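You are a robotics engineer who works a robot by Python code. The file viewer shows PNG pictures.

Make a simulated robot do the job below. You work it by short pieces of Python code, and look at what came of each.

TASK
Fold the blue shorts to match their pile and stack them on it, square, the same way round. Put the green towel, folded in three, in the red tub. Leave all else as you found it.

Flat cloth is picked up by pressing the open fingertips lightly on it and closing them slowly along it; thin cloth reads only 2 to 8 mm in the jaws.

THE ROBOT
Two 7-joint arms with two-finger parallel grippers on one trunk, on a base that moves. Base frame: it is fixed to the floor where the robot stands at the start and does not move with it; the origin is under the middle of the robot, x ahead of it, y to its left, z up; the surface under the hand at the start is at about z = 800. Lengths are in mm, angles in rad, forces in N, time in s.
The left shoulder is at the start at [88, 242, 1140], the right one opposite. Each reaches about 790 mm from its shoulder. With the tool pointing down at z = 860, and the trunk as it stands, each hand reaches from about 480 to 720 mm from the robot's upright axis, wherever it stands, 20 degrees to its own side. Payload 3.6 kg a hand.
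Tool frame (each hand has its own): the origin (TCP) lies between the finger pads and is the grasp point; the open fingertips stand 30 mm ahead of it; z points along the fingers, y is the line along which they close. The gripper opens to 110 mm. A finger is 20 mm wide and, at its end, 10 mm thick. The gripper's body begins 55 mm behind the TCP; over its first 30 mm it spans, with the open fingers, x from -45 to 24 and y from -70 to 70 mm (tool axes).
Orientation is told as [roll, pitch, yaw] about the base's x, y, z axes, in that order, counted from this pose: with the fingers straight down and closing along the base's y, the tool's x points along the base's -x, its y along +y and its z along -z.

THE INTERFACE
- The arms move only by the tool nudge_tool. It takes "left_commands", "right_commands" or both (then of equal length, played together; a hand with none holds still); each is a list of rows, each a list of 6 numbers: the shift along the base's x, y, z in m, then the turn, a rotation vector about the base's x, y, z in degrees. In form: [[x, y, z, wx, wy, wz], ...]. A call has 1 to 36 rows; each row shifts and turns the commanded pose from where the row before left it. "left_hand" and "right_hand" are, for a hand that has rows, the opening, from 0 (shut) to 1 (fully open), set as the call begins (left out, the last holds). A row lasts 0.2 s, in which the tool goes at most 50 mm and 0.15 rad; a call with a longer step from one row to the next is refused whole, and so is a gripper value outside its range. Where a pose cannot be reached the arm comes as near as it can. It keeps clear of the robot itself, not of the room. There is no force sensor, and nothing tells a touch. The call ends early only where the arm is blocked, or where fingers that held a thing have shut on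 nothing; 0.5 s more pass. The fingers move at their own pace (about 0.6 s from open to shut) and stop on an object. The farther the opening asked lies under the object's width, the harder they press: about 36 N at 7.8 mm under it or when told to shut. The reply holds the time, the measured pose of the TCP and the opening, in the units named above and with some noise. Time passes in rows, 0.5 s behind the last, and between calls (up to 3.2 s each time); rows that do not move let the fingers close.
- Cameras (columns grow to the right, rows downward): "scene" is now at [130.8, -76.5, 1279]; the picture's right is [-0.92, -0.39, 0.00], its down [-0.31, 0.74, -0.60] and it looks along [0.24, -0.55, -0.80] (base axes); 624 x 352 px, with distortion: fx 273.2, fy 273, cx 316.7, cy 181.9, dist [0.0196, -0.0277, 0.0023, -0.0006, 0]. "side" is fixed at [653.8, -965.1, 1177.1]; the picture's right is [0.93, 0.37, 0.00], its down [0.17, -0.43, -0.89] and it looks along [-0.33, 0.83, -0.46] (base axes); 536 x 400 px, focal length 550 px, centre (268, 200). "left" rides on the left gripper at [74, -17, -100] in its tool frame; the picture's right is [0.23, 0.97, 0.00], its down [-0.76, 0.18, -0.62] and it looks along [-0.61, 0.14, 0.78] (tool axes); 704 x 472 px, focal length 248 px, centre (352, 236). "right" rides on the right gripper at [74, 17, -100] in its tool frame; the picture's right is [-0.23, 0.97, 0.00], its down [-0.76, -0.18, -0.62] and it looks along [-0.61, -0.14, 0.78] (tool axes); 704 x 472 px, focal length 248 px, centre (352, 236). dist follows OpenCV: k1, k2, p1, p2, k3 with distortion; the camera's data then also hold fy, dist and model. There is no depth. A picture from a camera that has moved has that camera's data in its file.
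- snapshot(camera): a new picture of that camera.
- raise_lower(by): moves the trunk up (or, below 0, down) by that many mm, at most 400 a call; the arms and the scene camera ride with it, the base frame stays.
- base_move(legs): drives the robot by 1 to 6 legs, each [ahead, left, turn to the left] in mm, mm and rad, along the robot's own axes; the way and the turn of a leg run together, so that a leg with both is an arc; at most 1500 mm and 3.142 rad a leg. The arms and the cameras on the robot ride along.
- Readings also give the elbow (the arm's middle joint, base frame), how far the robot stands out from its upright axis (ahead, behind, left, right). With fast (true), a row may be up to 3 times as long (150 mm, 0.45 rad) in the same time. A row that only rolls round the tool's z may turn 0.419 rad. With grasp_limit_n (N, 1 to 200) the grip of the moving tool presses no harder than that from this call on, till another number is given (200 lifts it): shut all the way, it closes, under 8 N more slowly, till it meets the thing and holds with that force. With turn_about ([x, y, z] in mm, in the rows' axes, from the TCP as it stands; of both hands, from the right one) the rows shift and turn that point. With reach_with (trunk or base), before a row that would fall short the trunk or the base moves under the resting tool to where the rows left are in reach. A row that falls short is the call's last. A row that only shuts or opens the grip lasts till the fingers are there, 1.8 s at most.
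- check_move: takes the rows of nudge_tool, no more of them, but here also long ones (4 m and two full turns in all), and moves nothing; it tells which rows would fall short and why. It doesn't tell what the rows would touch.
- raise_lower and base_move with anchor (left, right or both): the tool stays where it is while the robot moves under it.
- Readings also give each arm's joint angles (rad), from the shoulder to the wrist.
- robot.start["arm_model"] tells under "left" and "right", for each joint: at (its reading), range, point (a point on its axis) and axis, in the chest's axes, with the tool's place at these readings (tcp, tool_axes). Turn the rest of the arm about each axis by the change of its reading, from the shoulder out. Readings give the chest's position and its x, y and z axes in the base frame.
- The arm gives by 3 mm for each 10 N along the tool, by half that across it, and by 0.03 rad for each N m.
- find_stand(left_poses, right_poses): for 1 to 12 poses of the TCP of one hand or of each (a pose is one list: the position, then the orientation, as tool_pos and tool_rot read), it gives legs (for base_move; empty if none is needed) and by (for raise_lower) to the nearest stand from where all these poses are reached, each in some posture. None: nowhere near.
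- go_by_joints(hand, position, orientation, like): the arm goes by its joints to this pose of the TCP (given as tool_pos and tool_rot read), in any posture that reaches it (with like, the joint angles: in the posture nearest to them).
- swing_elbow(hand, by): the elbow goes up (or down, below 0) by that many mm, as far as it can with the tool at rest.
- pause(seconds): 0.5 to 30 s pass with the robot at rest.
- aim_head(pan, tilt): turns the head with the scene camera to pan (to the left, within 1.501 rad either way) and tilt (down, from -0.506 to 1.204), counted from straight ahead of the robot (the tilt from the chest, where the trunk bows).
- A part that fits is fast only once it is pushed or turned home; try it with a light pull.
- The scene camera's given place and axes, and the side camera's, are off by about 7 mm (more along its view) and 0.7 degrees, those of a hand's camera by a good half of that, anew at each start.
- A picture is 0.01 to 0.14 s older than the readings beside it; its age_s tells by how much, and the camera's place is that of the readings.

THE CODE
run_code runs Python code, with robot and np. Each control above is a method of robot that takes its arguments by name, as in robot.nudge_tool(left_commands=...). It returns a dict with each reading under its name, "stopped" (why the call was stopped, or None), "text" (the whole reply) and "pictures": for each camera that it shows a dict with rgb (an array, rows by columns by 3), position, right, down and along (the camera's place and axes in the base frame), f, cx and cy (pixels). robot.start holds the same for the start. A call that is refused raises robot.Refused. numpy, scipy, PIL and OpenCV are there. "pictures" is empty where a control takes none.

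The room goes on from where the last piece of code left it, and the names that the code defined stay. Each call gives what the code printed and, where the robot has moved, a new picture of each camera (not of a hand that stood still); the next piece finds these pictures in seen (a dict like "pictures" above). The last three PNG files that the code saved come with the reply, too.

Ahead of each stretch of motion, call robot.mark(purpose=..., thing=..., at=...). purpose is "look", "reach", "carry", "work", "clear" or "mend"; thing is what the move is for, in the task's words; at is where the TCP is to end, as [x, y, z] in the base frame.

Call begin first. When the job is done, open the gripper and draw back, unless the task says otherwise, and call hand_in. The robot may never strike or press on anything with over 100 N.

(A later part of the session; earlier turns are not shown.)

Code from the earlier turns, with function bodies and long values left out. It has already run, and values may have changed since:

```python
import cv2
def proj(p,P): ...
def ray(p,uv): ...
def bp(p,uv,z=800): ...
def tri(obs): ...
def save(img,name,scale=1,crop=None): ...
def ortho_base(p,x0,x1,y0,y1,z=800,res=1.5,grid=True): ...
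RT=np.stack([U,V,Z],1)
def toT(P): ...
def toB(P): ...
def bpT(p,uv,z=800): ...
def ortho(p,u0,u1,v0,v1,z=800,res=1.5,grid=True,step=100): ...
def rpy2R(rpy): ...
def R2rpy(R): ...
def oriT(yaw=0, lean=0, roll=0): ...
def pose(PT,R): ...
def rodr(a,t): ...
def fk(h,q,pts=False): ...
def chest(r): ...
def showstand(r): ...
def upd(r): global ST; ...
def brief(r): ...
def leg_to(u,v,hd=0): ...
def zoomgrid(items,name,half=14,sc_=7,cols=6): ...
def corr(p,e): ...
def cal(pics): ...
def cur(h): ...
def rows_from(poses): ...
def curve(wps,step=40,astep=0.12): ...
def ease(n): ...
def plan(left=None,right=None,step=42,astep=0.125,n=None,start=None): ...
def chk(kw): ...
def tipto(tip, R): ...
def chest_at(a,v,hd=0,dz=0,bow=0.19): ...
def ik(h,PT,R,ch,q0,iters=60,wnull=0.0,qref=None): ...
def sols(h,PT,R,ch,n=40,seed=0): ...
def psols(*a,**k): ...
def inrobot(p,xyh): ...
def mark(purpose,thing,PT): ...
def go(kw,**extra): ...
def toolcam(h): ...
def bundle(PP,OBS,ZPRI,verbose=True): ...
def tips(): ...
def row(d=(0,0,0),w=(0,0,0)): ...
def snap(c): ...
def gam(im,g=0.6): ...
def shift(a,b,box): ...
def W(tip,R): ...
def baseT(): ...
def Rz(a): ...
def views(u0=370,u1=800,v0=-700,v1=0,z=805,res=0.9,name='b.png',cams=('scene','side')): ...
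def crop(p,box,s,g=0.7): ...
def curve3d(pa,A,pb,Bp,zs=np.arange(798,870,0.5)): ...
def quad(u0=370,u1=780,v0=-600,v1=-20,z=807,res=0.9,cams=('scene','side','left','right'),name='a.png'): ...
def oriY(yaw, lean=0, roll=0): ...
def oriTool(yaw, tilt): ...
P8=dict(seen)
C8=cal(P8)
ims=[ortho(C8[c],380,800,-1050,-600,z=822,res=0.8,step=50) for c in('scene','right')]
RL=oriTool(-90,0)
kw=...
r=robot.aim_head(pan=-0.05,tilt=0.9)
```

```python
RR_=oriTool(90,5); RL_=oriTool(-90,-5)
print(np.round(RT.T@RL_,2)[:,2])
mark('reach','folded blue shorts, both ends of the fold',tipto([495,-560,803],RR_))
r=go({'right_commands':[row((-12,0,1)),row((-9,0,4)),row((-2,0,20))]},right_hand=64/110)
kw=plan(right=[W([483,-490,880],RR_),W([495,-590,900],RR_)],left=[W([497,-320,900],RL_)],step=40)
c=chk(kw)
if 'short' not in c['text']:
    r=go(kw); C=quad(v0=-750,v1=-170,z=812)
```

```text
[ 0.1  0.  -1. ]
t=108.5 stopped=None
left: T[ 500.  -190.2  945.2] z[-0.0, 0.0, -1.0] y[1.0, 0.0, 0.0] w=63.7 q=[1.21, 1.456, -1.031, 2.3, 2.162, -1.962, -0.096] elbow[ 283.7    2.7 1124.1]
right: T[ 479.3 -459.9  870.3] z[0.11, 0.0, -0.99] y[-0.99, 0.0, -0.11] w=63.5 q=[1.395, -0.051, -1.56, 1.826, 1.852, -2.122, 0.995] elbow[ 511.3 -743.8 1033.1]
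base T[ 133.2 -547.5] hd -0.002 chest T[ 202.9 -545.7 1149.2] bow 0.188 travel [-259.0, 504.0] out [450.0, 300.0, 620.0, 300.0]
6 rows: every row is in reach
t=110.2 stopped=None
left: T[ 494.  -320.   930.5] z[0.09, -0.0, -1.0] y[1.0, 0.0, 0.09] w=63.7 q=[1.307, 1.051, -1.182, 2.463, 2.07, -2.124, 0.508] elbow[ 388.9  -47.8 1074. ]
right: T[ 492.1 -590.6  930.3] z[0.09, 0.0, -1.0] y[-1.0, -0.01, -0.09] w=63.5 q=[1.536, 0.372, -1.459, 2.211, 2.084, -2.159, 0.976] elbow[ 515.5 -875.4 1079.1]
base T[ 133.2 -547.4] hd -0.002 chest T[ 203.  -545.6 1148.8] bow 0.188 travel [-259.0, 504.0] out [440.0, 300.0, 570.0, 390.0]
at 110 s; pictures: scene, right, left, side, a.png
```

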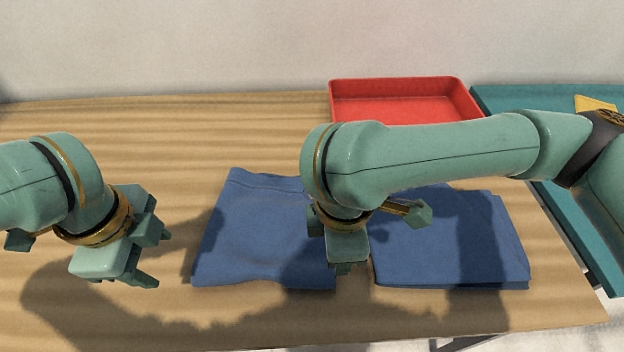

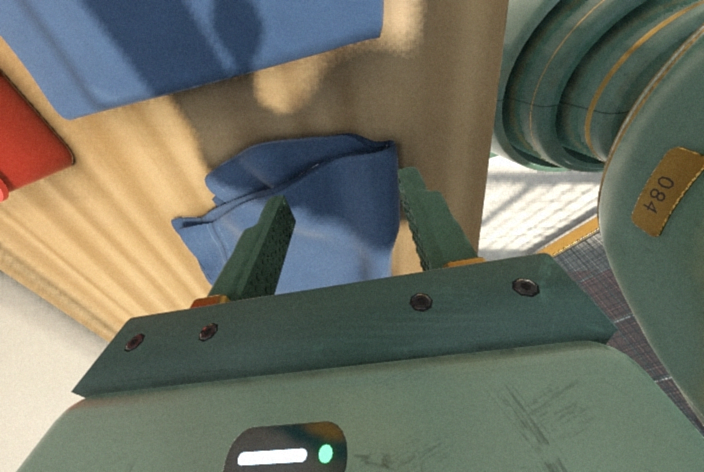

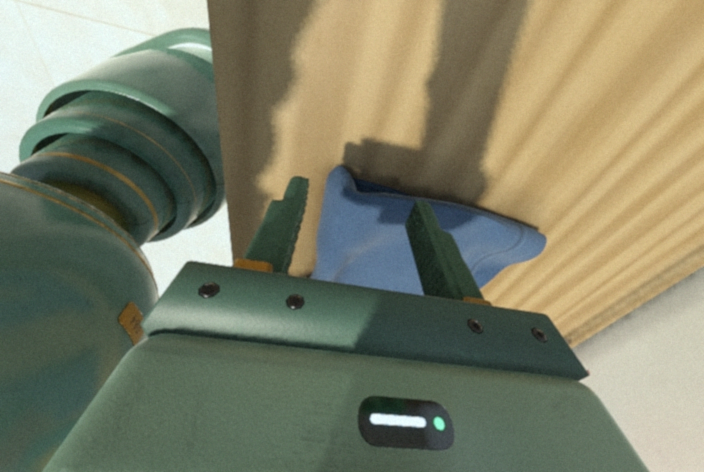

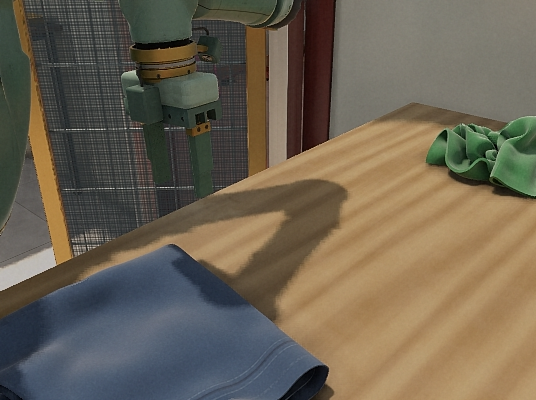

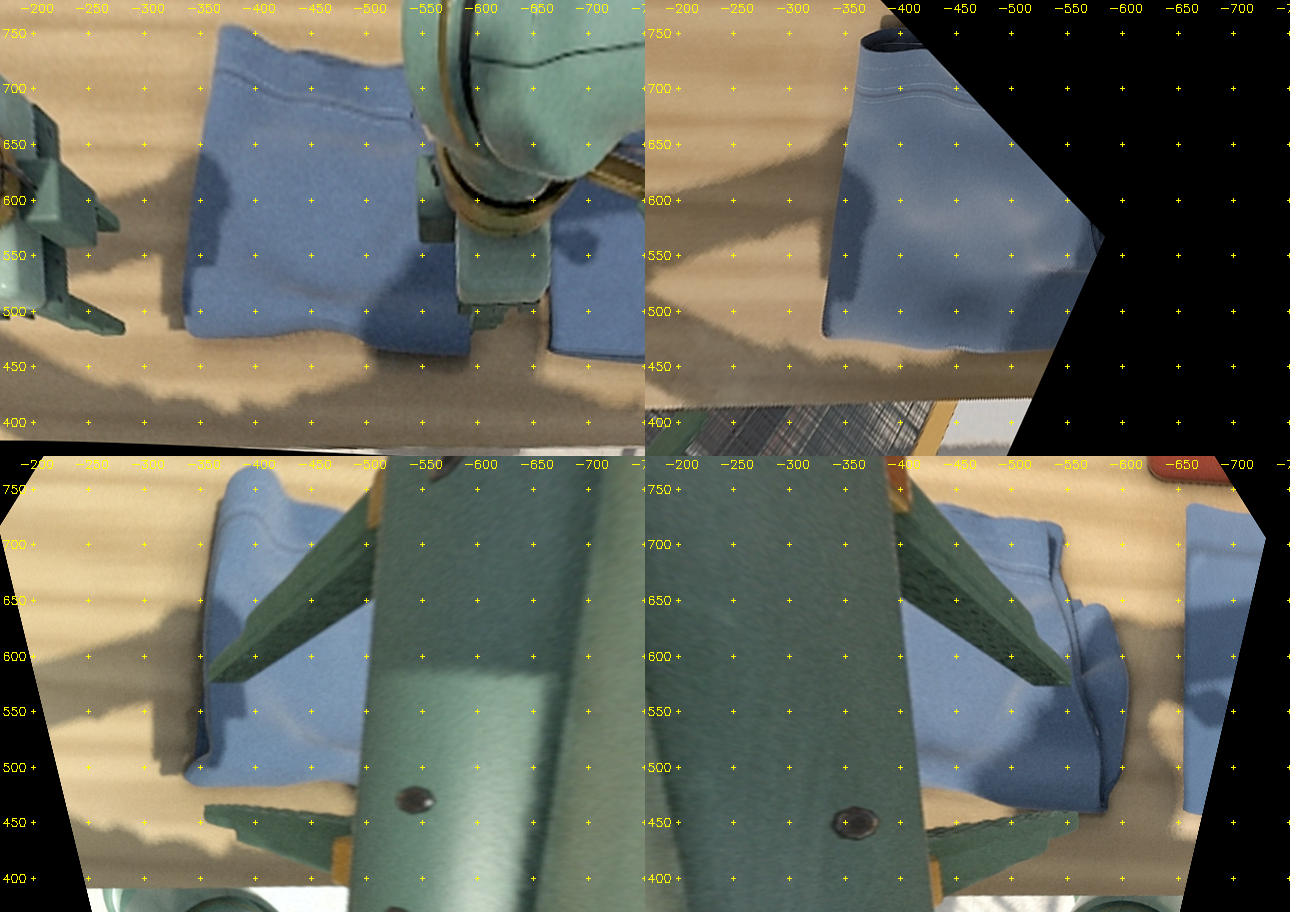

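```python
CMD={'left':np.array([509,-367,806.]),'right':np.array([488,-557,800.5])}
kw=plan(left=[W(CMD['left']+[-2,4,40],RL_),W(CMD['left'],RL_)],right=[W(CMD['right']+[0,-4,40],RR_),W(CMD['right'],RR_)],step=30)
c=chk(kw)
if 'short' not in c['text']:
    r=go(kw); t=tips(); print({h:t[h]-CMD[h] for h in t})
```

```text
5 rows: every row is in reach
t=111.6 stopped=None
left: T[ 506.8 -367.1  837.5] z[0.1, 0.0, -1.0] y[1.0, 0.0, 0.1] w=64.0 q=[1.068, 0.843, -1.274, 2.302, 1.676, -2.049, 0.475] elbow[ 404.9  -90.8 1004.8]
right: T[ 485.2 -556.8  834.6] z[0.1, -0.0, -1.0] y[-1.0, 0.01, -0.1] w=63.7 q=[1.262, 0.269, -1.539, 2.058, 1.737, -2.128, 0.904] elbow[ 491.9 -843.5  996.9]
base T[ 133.2 -547.5] hd -0.002 chest T[ 201.5 -546.1 1150. ] bow 0.186 travel [-259.0, 504.0] out [430.0, 300.0, 520.0, 360.0]
{'left': array([ 0.7, -0.1,  1.6]), 'right': array([0.1, 0.1, 4.2])}
at 112 s; pictures: scene, right, left, side
```

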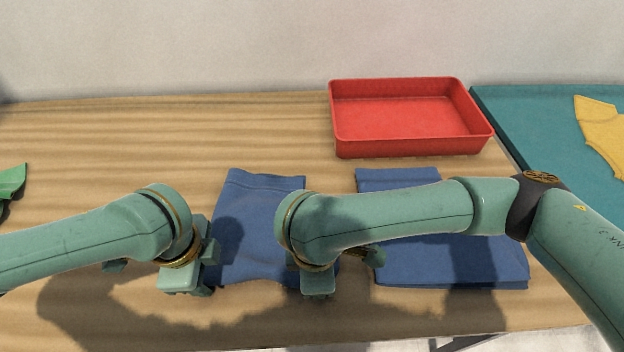

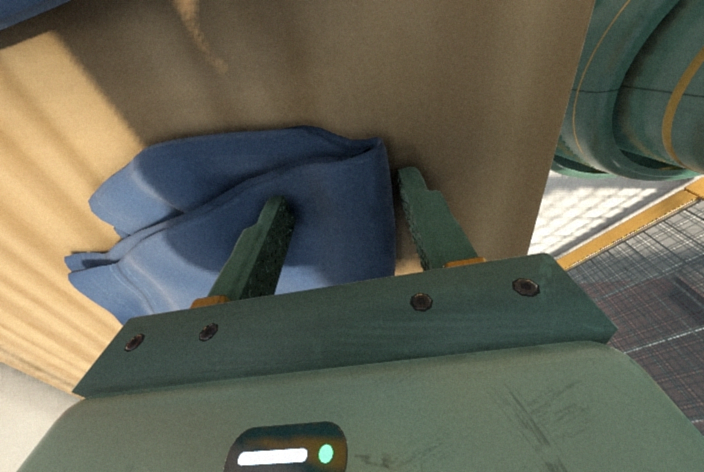

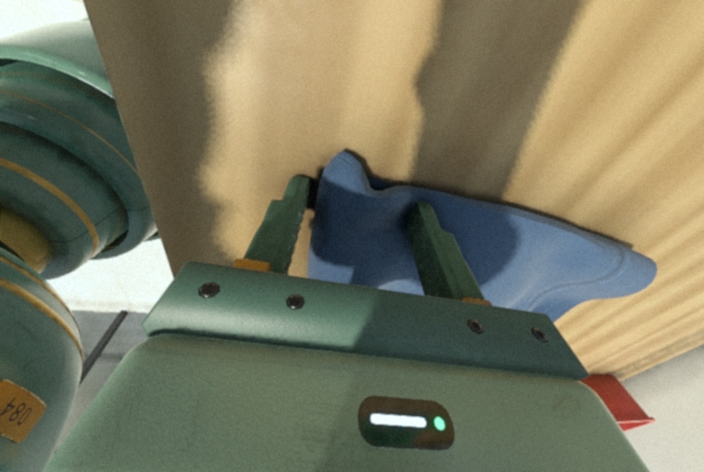

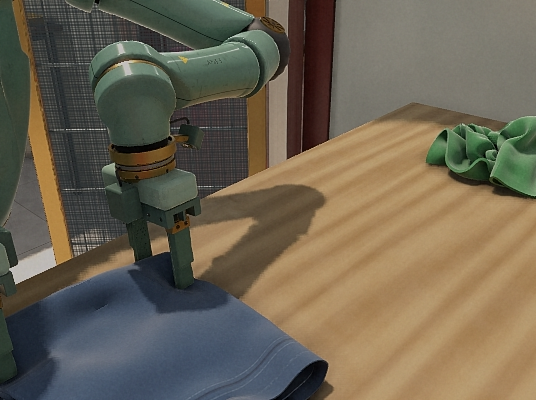

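```python
mark('carry','folded blue shorts, onto the pile',tipto([515,-900,832],RR_))
r=go({'left_commands':[row((11,0,0)),row((7,0,0.5)),row((2,0,0.5)),row(),row()],'right_commands':[row((11,0,1)),row((7,0,1)),row((2,0,0.5)),row(),row()]},left_hand=0,right_hand=0,grasp_limit_n=36); print(tips())
```

```text
t=113.8 stopped=None
left: T[ 526.1 -367.   841.9] z[0.1, -0.0, -1.0] y[1.0, -0.0, 0.1] w=11.9 q=[1.096, 0.826, -1.253, 2.241, 1.703, -2.042, 0.421] elbow[ 412.5  -94.6 1008.1]
right: T[ 503.6 -555.9  837.1] z[0.09, 0.0, -1.0] y[-1.0, 0.0, -0.09] w=8.9 q=[1.271, 0.272, -1.508, 2.004, 1.744, -2.107, 0.826] elbow[ 494.3 -845.  1000. ]
base T[ 133.2 -547.5] hd -0.002 chest T[ 201.  -546.  1149.6] bow 0.186 travel [-259.0, 504.0] out [440.0, 300.0, 520.0, 360.0]
{'left': array([ 529. , -367.1,  812. ]), 'right': array([ 506.3, -555.9,  807.2])}
at 114 s; pictures: scene, right, left, side
```

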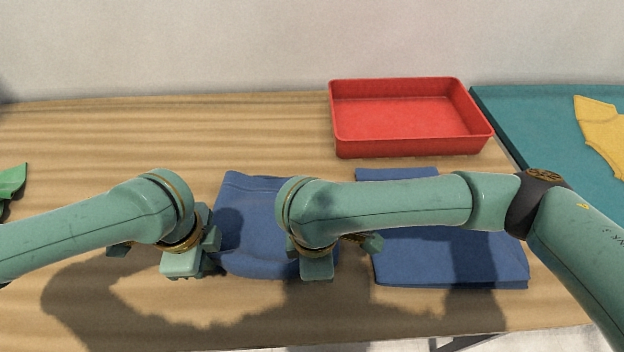

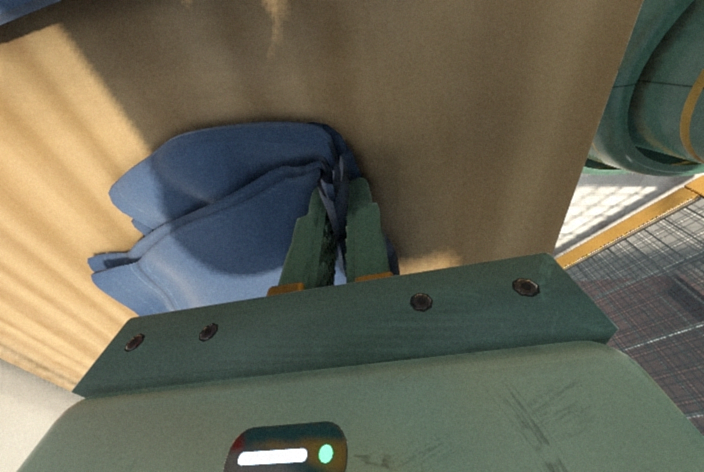

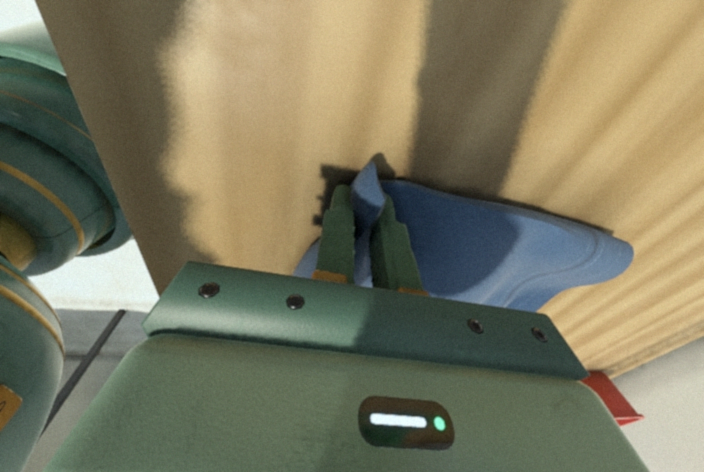

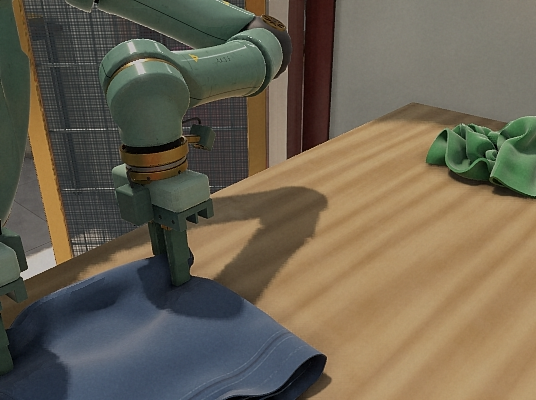

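```python
def RLt(t,dy=0): return oriTool(-90+dy,-t)
def RRt(t,dy=0): return oriTool(90+dy,t)
kw=plan(left=[W([535,-360,880],RLt(8)),W([590,-357,990],RLt(16)),W([650,-357,1082],RLt(24))],right=[W([520,-562,875],RRt(8)),W([582,-566,984],RRt(16)),W([644,-566,1076],RRt(24))],step=34)
c=chk(kw)
if 'short' not in c['text']:
    r=go(kw); print(tips())
```

```text
11 rows: every row is in reach
t=116.7 stopped=None
left: T[ 637.8 -358.  1104.8] z[0.4, -0.0, -0.92] y[0.92, -0.0, 0.4] w=11.3 q=[1.789, 0.761, -1.138, 2.025, 2.241, -2.314, 0.461] elbow[ 468.1 -108.9 1159.9]
right: T[ 633.7 -565.7 1100.1] z[0.4, -0.0, -0.92] y[-0.92, -0.0, -0.4] w=8.1 q=[1.866, 0.251, -1.267, 1.782, 2.183, -2.335, 0.74] elbow[ 527.8 -839.8 1182. ]
base T[ 133.2 -547.5] hd -0.002 chest T[ 203.8 -545.9 1147.6] bow 0.190 travel [-259.0, 504.0] out [530.0, 300.0, 510.0, 360.0]
{'left': array([ 649.7, -358.1, 1077.3]), 'right': array([ 645.6, -565.8, 1072.6])}
at 117 s; pictures: scene, right, left, side
```

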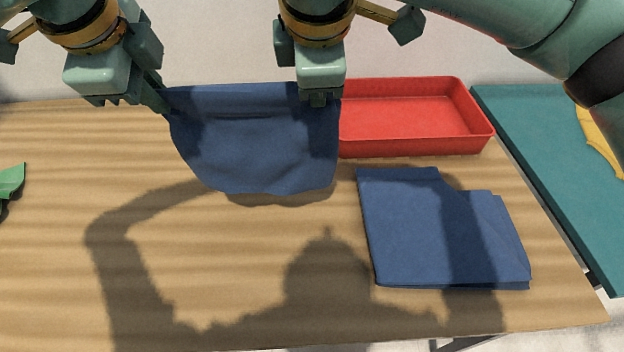

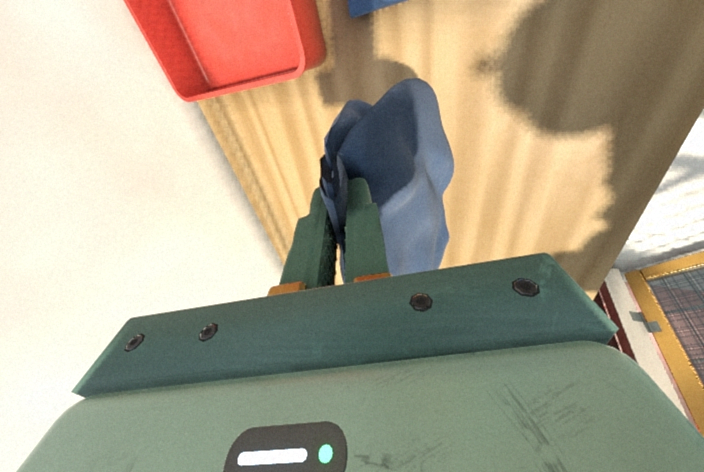

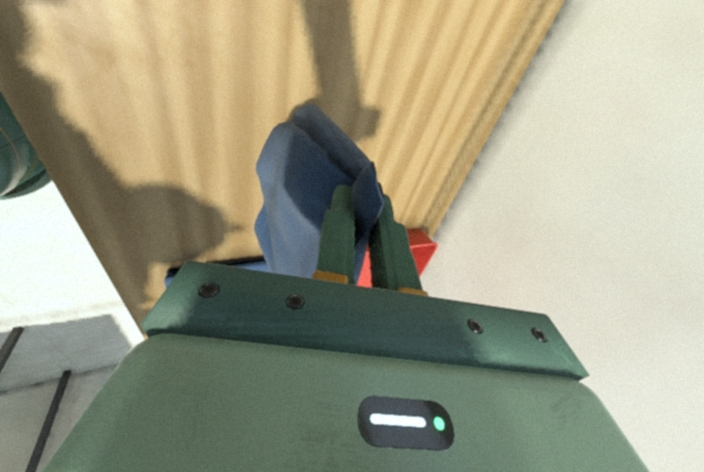

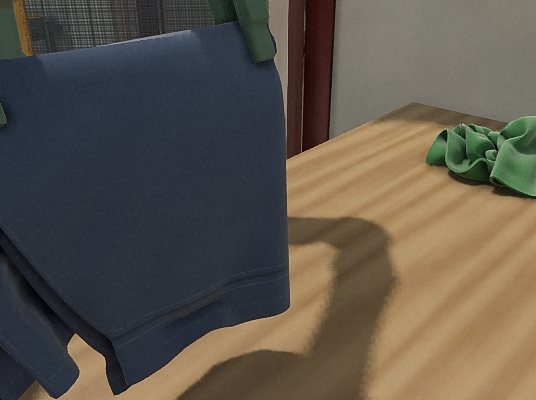

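```python
P9=dict(seen);C9=cal(P9)
def bpU(p,uv,u):
    r=toT(ray(p,uv)); o=toT(p['position']); return o+r*((u-o[0])/r[:,0])[:,None]
def orthoU(p,u,v0,v1,z0,z1,res=0.7,step=50):
    zs=np.arange(z1,z0,-res); vs=np.arange(v1,v0,-res); Y,Zz=np.meshgrid(vs,zs)
    uv=proj(p,toB(np.stack([np.full_like(Y,u),Y,Zz],-1))).astype(np.float32)
    im=cv2.remap(p['rgb'],uv[...,0],uv[...,1],cv2.INTER_CUBIC)
    for z in range(int(np.ceil(z0/step))*step,int(z1),step):
        cv2.putText(im,str(z),(2,int((z1-z)/res)+4),0,0.4,(255,255,0),1)
        for y in range(int(np.ceil(v0/step))*step,int(v1),step): cv2.drawMarker(im,(int((v1-y)/res),int((z1-z)/res)),(255,255,0),0,5,1)
    for y in range(int(np.ceil(v0/step))*step,int(v1),step): cv2.putText(im,str(y),(int((v1-y)/res)-14,12),0,0.4,(255,255,0),1)
    return im
save(gam(np.hstack([orthoU(C9['side'],655,-680,-290,800,1130),orthoU(C9['scene'],635,-680,-290,800,1130)]),0.65),'a.png')
save(np.hstack([crop(P9['left'],(230,80,430,300),3),crop(P9['right'],(290,60,490,280),3)]),'b.png')
save(crop(P9['scene'],(140,60,370,220),5,0.6),'c.png')
```

```text
at 117 s; pictures: a.png, b.png, c.png
```

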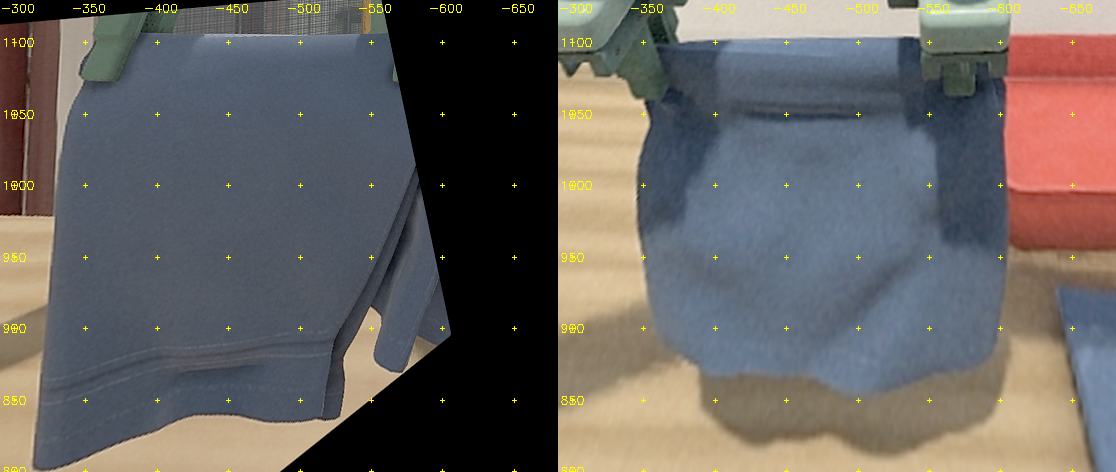

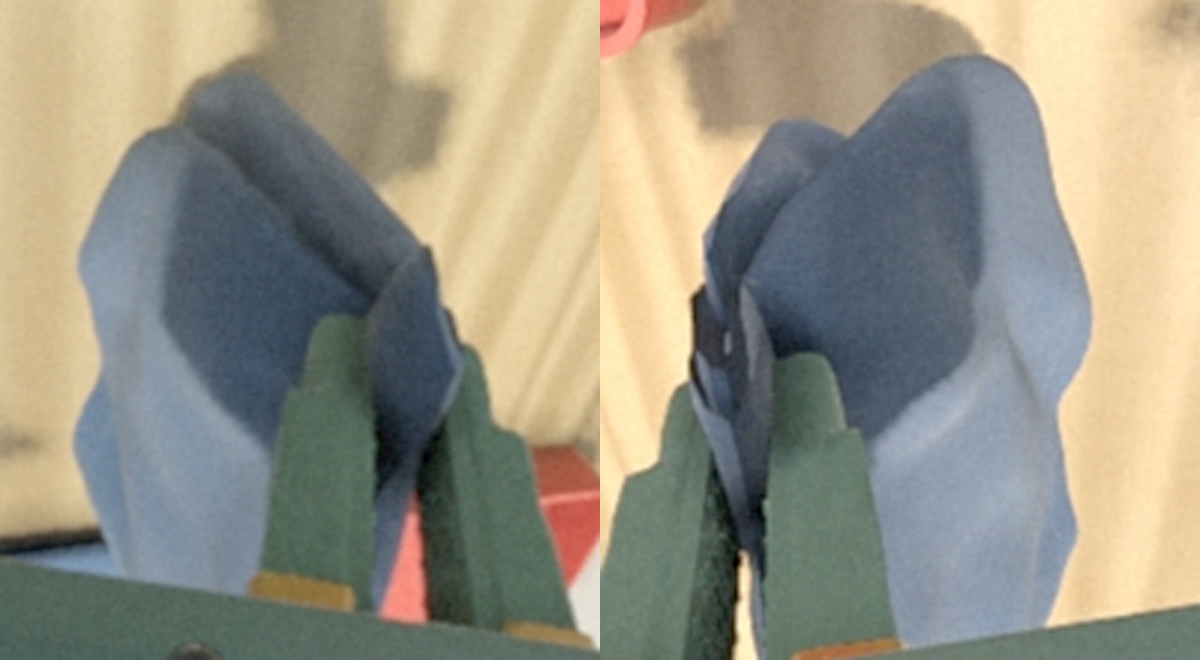

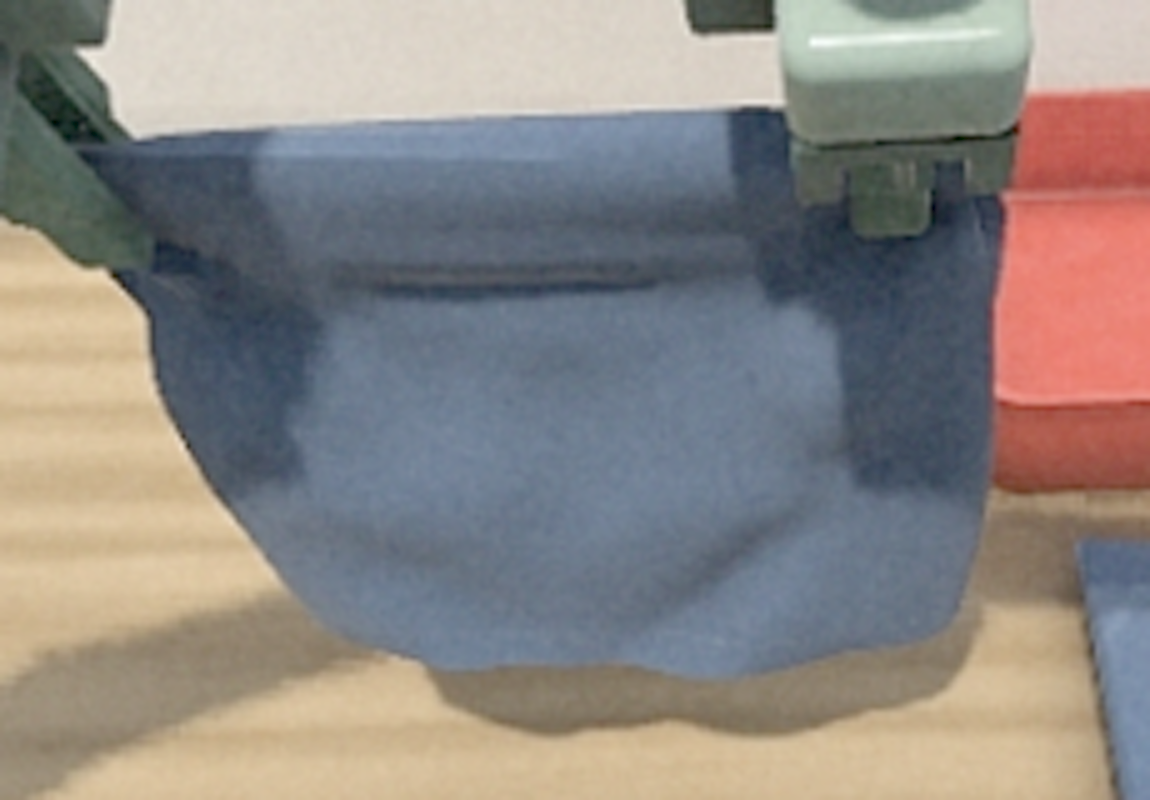

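```python
print('base corner',[bpT(C8['scene'],(467,333),z)[0] for z in(200,300,400)],'leg',bpT(C8['scene'],(395,330),0))
r=robot.base_move(legs=[leg_to(100,-700,0)]); brief(r)
kw=plan(left=[W([670,-620,1090],RLt(24)),W([738,-686,1078],RLt(24))],right=[W([665,-828,1085],RRt(24)),W([733,-896,1073],RRt(24))],step=30)
c=chk(kw)
if 'short' not in c['text']:
    r=go(kw); print(tips())
```

```text
base corner [array([  292.5, -1179.7,   200. ]), array([  293.2, -1125.6,   300. ]), array([  293.9, -1071.5,   400. ])] leg [[  434.8 -1017.8     0. ]]
t=122.5 stopped=None
left: T[ 603.4 -508.9 1104.5] z[0.4, -0.0, -0.92] y[0.92, -0.0, 0.4] w=11.3 q=[1.785, 0.761, -1.138, 2.023, 2.239, -2.313, 0.459] elbow[ 432.7 -261.  1160.2]
right: T[ 599.8 -716.9 1099.7] z[0.4, 0.0, -0.92] y[-0.92, -0.0, -0.4] w=8.1 q=[1.864, 0.251, -1.267, 1.782, 2.182, -2.335, 0.74] elbow[ 494.3 -991.  1182.1]
base T[  98.9 -699. ] hd 0.005 chest T[ 169.6 -698.3 1147.6] bow 0.190 travel [-258.0, 505.0] out [530.0, 310.0, 510.0, 360.0]
9 rows: every row is in reach
t=125.1 stopped=None
left: T[ 724.8 -687.2 1106.1] z[0.4, -0.01, -0.92] y[0.92, -0.0, 0.4] w=11.3 q=[1.792, 0.061, -1.131, 1.18, 1.841, -2.213, 0.192] elbow[ 500.5 -464.1 1165.2]
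right: T[ 720.7 -895.7 1100.4] z[0.4, 0.0, -0.92] y[-0.92, 0.0, -0.4] w=8.1 q=[1.627, 0.515, -0.927, 1.518, 1.948, -2.363, 0.086] elbow[  470.6 -1073.5  1122. ]
base T[  98.8 -699. ] hd 0.005 chest T[ 169.7 -698.1 1148. ] bow 0.190 travel [-258.0, 505.0] out [650.0, 310.0, 310.0, 460.0]
{'left': array([ 736.8, -687.4, 1078.6]), 'right': array([ 732.7, -895.7, 1072.9])}
at 125 s; pictures: scene, right, left, side
```

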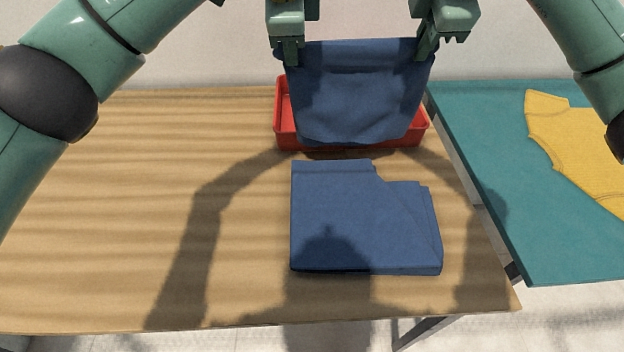

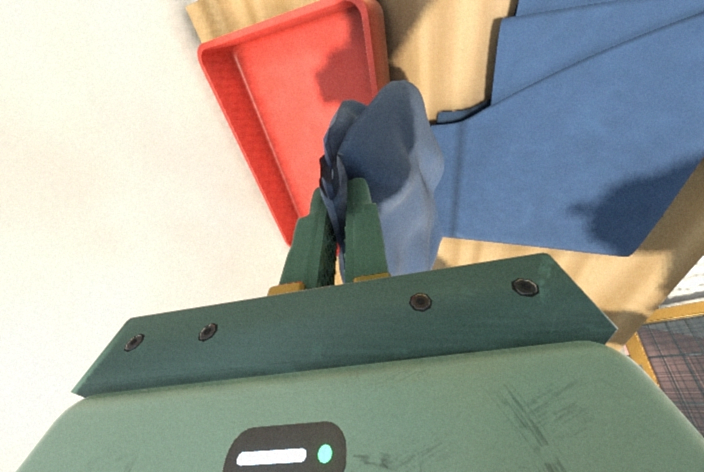

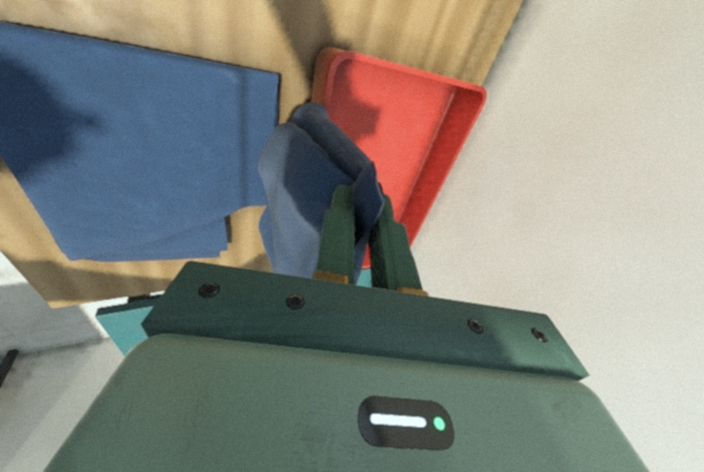

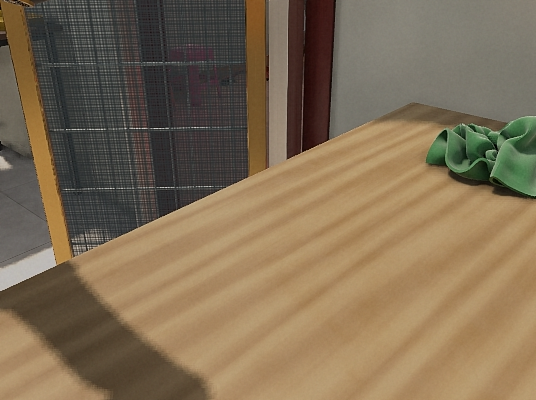

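```python
P10=dict(seen);C10=cal(P10)
ims=[ortho(C10[c],400,800,-1020,-600,z=822,res=0.95,step=50) for c in('scene','left','right')]
save(gam(np.hstack(ims),0.8),'a.png')
for nm,o in {'far-left':[('scene',(292,160)),('left',(280,72))],'near-left':[('scene',(290.5,268.5)),('right',(630,255))],'near-right':[('scene',(442.5,268)),('left',(72,258))],'hem':[('scene',(418.5,181)),('left',(226,245)),('right',(502,17))]}.items():
    X,e=tri([(C10[c],uv) for c,uv in o]); print(nm,toT(X),e)
save(gam(orthoU(C10['scene'],700,-1000,-600,800,1130),0.65),'b.png')
```

```text
far-left [ 742.1 -665.8  807.8] [array([ 0.4, -0.1]), array([-0.2, -0.9])]
near-left [ 465.3 -660.7  827.9] [array([-3.3, -3.1]), array([ 6.5, -3.9])]
near-right [ 457.1 -947.1  808.5] [array([ 1.7, -1.1]), array([-1.7, -2.2])]
hem [ 656.1 -947.9  816.7] [array([-2.6, -0.8]), array([-2.1,  0.7]), array([ 0. , -5.8])]
at 125 s; pictures: a.png, b.png
```

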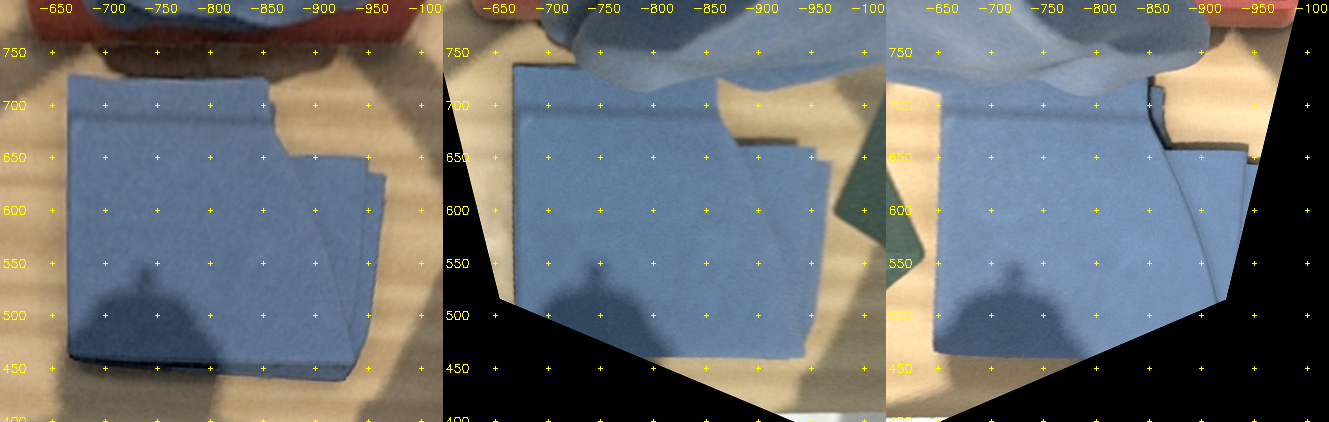

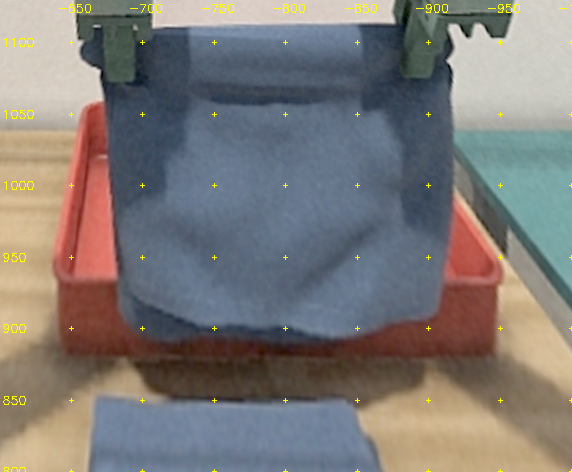

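```python
path=[(728,1030,24),(703,985,24),(640,928,24),(565,872,23)]
kw=plan(left=[W([u_+5,-690,z_+6],RLt(t)) for u_,z_,t in path],right=[W([u_,-899,z_],RRt(t)) for u_,z_,t in path],step=28)
c=chk(kw)
if 'short' not in c['text']:
    r=go(kw); print(tips()); C=quad(400,800,-1020,-600,z=826,res=0.8)
```

```text
12 rows: every row is in reach
t=129.4 stopped=None
left: T[ 558.5 -689.   906.3] z[0.39, 0.0, -0.92] y[0.92, 0.0, 0.39] w=11.3 q=[1.417, 0.265, -1.44, 1.97, 1.639, -2.19, 0.791] elbow[ 481. -403. 1041.]
right: T[ 553.  -898.5  900.3] z[0.4, 0.0, -0.92] y[-0.92, -0.0, -0.4] w=8.1 q=[1.021, 0.843, -0.997, 2.302, 1.534, -2.124, 0.337] elbow[  365.6 -1156.   1000. ]
base T[  98.9 -699. ] hd 0.005 chest T[ 169.5 -697.9 1147.1] bow 0.190 travel [-258.0, 505.0] out [480.0, 310.0, 350.0, 540.0]
{'left': array([ 570.3, -688.9,  878.7]), 'right': array([ 565.1, -898.5,  872.8])}
at 131 s; pictures: scene, right, left, side, a.png
```

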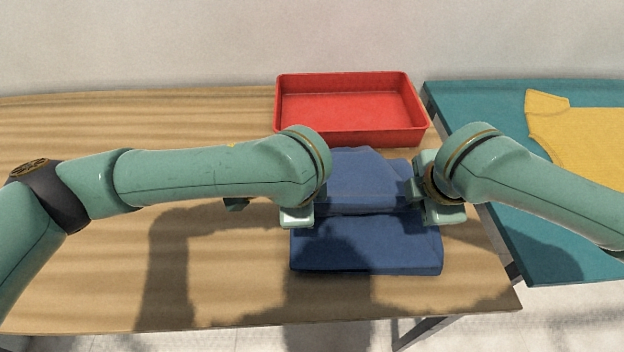

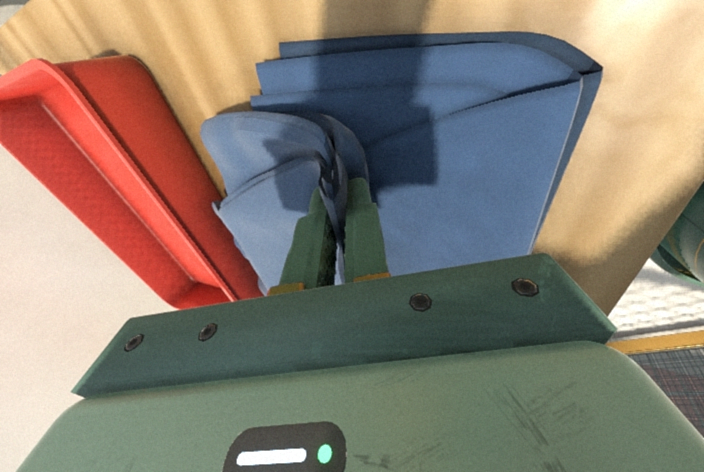

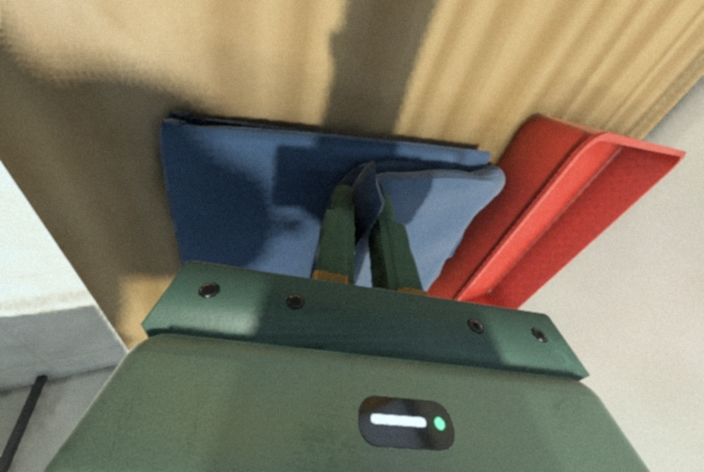

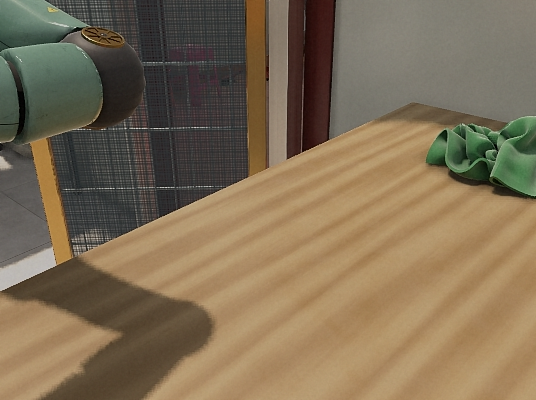

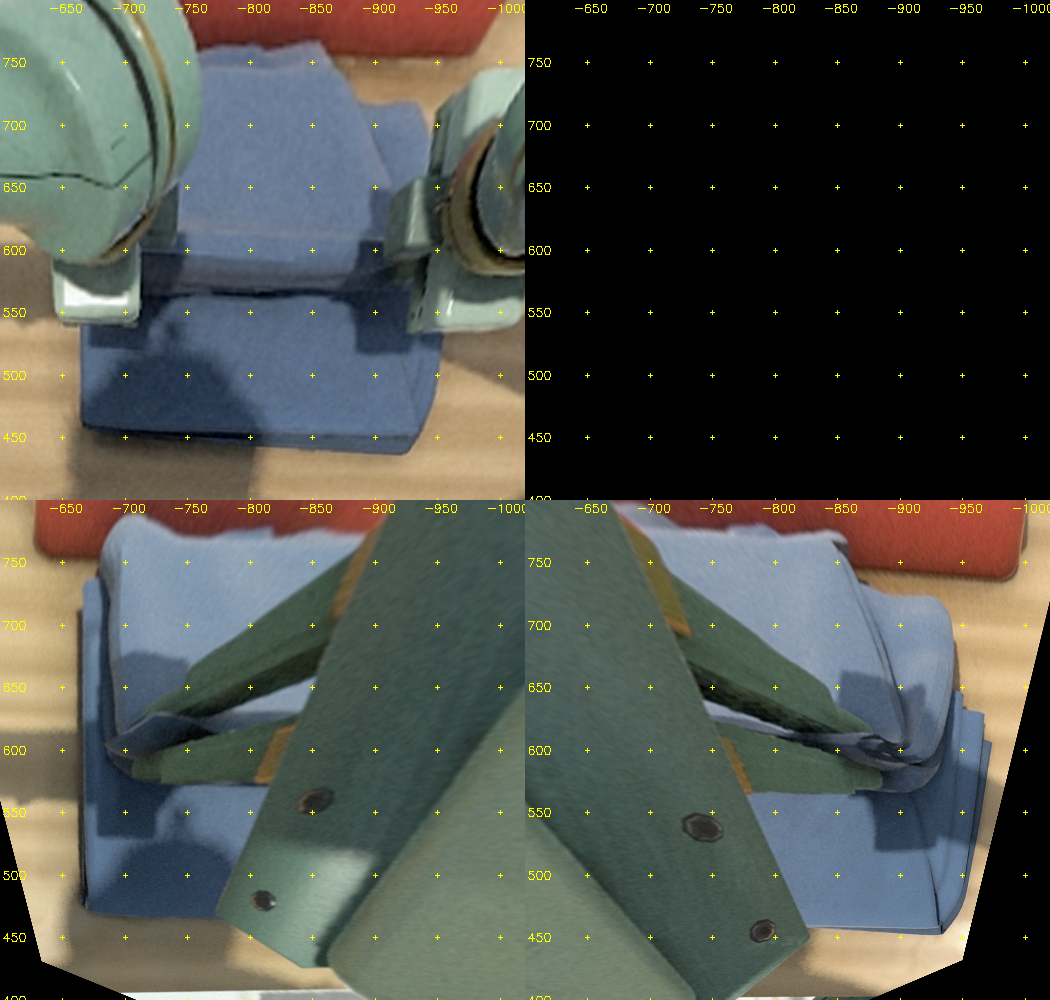

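```python
path=[(525,850,22),(487,836,22)]
kw=plan(left=[W([u_+5,-682,z_+6],RLt(t)) for u_,z_,t in path],right=[W([u_,-892,z_],RRt(t)) for u_,z_,t in path],step=22)
c=chk(kw)
if 'short' not in c['text']:
    r=go(kw); print(tips()); C=quad(400,800,-1020,-600,z=828,res=0.8,cams=('scene','left','right'))
```

```text
6 rows: every row is in reach
t=132.1 stopped=None
left: T[ 483.5 -682.   872.7] z[0.39, 0.0, -0.92] y[0.92, 0.01, 0.39] w=11.9 q=[1.372, 0.271, -1.593, 2.18, 1.609, -2.258, 1.077] elbow[ 474.  -401.5 1024. ]
right: T[ 478.6 -892.4  868.4] z[0.39, 0.0, -0.92] y[-0.92, -0.0, -0.39] w=8.9 q=[0.887, 0.906, -1.105, 2.513, 1.391, -2.145, 0.51] elbow[  335.3 -1169.2   987.1]
base T[  99. -699.] hd 0.005 chest T[ 169.5 -697.6 1147.9] bow 0.189 travel [-258.0, 505.0] out [440.0, 310.0, 360.0, 550.0]
{'left': array([ 495.3, -682. ,  845.1]), 'right': array([ 490.4, -892.4,  840.8])}
at 132 s; pictures: scene, right, left, side, a.png
```

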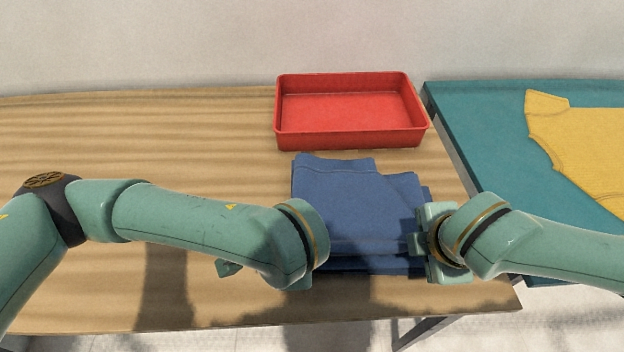

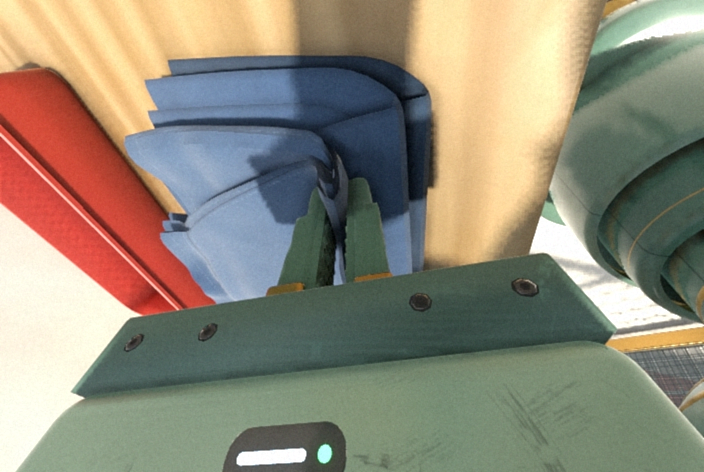

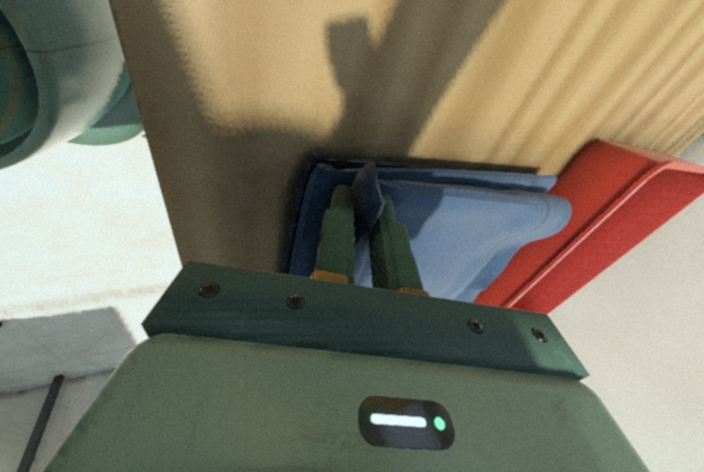

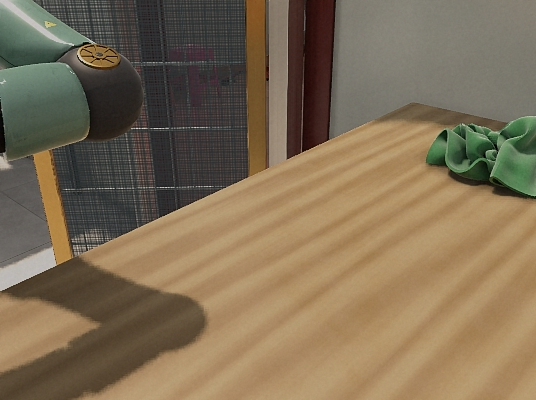

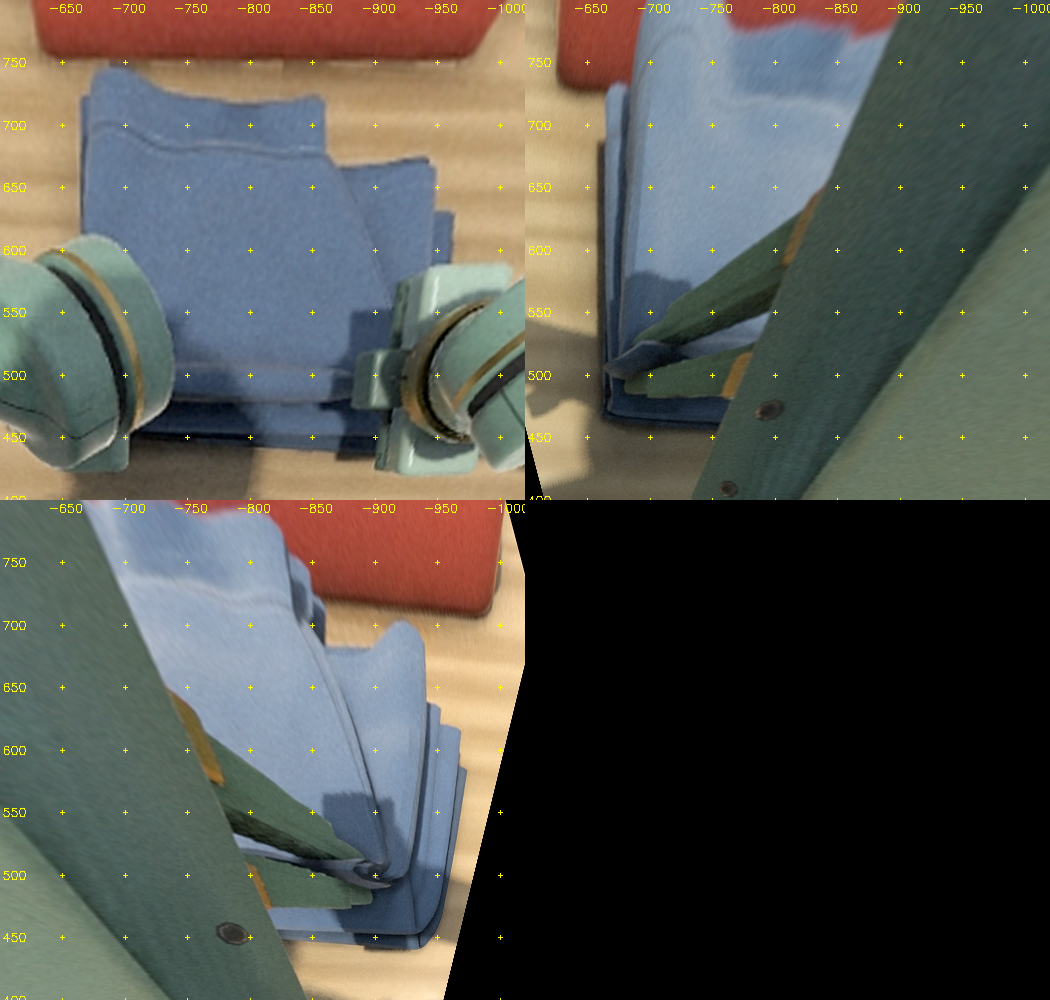

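```python
mark('clear','blue shorts on the pile',tipto([520,-960,950],RRt(5)))
kw=plan(left=[W([490,-682,853],RLt(18)),W([478,-680,866],RLt(10)),W([478,-660,910],RLt(5)),W([510,-540,960],oriTool(-60,0))],
        right=[W([486,-892,848],RRt(18)),W([474,-894,861],RRt(10)),W([474,-914,905],RRt(5)),W([500,-1030,960],oriTool(60,0))],step=30)
c=chk(kw)
if 'short' not in c['text']:
    r=go(kw,left_hand=0.34,right_hand=0.34); print(tips()); C=quad(400,800,-1020,-600,z=830,res=0.8,cams=('scene','left','right'))
```

```text
10 rows: every row is in reach
t=134.6 stopped=None
left: T[ 507.5 -539.4  986. ] z[-0.02, -0.01, -1.0] y[0.87, 0.49, -0.02] w=37.0 q=[1.686, 0.763, -1.375, 2.164, 2.356, -2.119, 1.079] elbow[ 433.8 -261.4 1129.1]
right: T[  496.8 -1030.6   984.8] z[-0.02, 0.01, -1.0] y[-0.87, 0.5, 0.02] w=37.8 q=[1.37, 1.281, -1.019, 2.19, 2.402, -2.227, 0.63] elbow[  297.7 -1231.3  1112.7]
base T[  98.9 -699. ] hd 0.005 chest T[ 169.1 -697.9 1148.1] bow 0.189 travel [-258.0, 505.0] out [470.0, 310.0, 500.0, 610.0]
{'left': array([ 506.9, -539.8,  956. ]), 'right': array([  496.2, -1030.2,   954.8])}
at 135 s; pictures: scene, right, left, side, a.png
```

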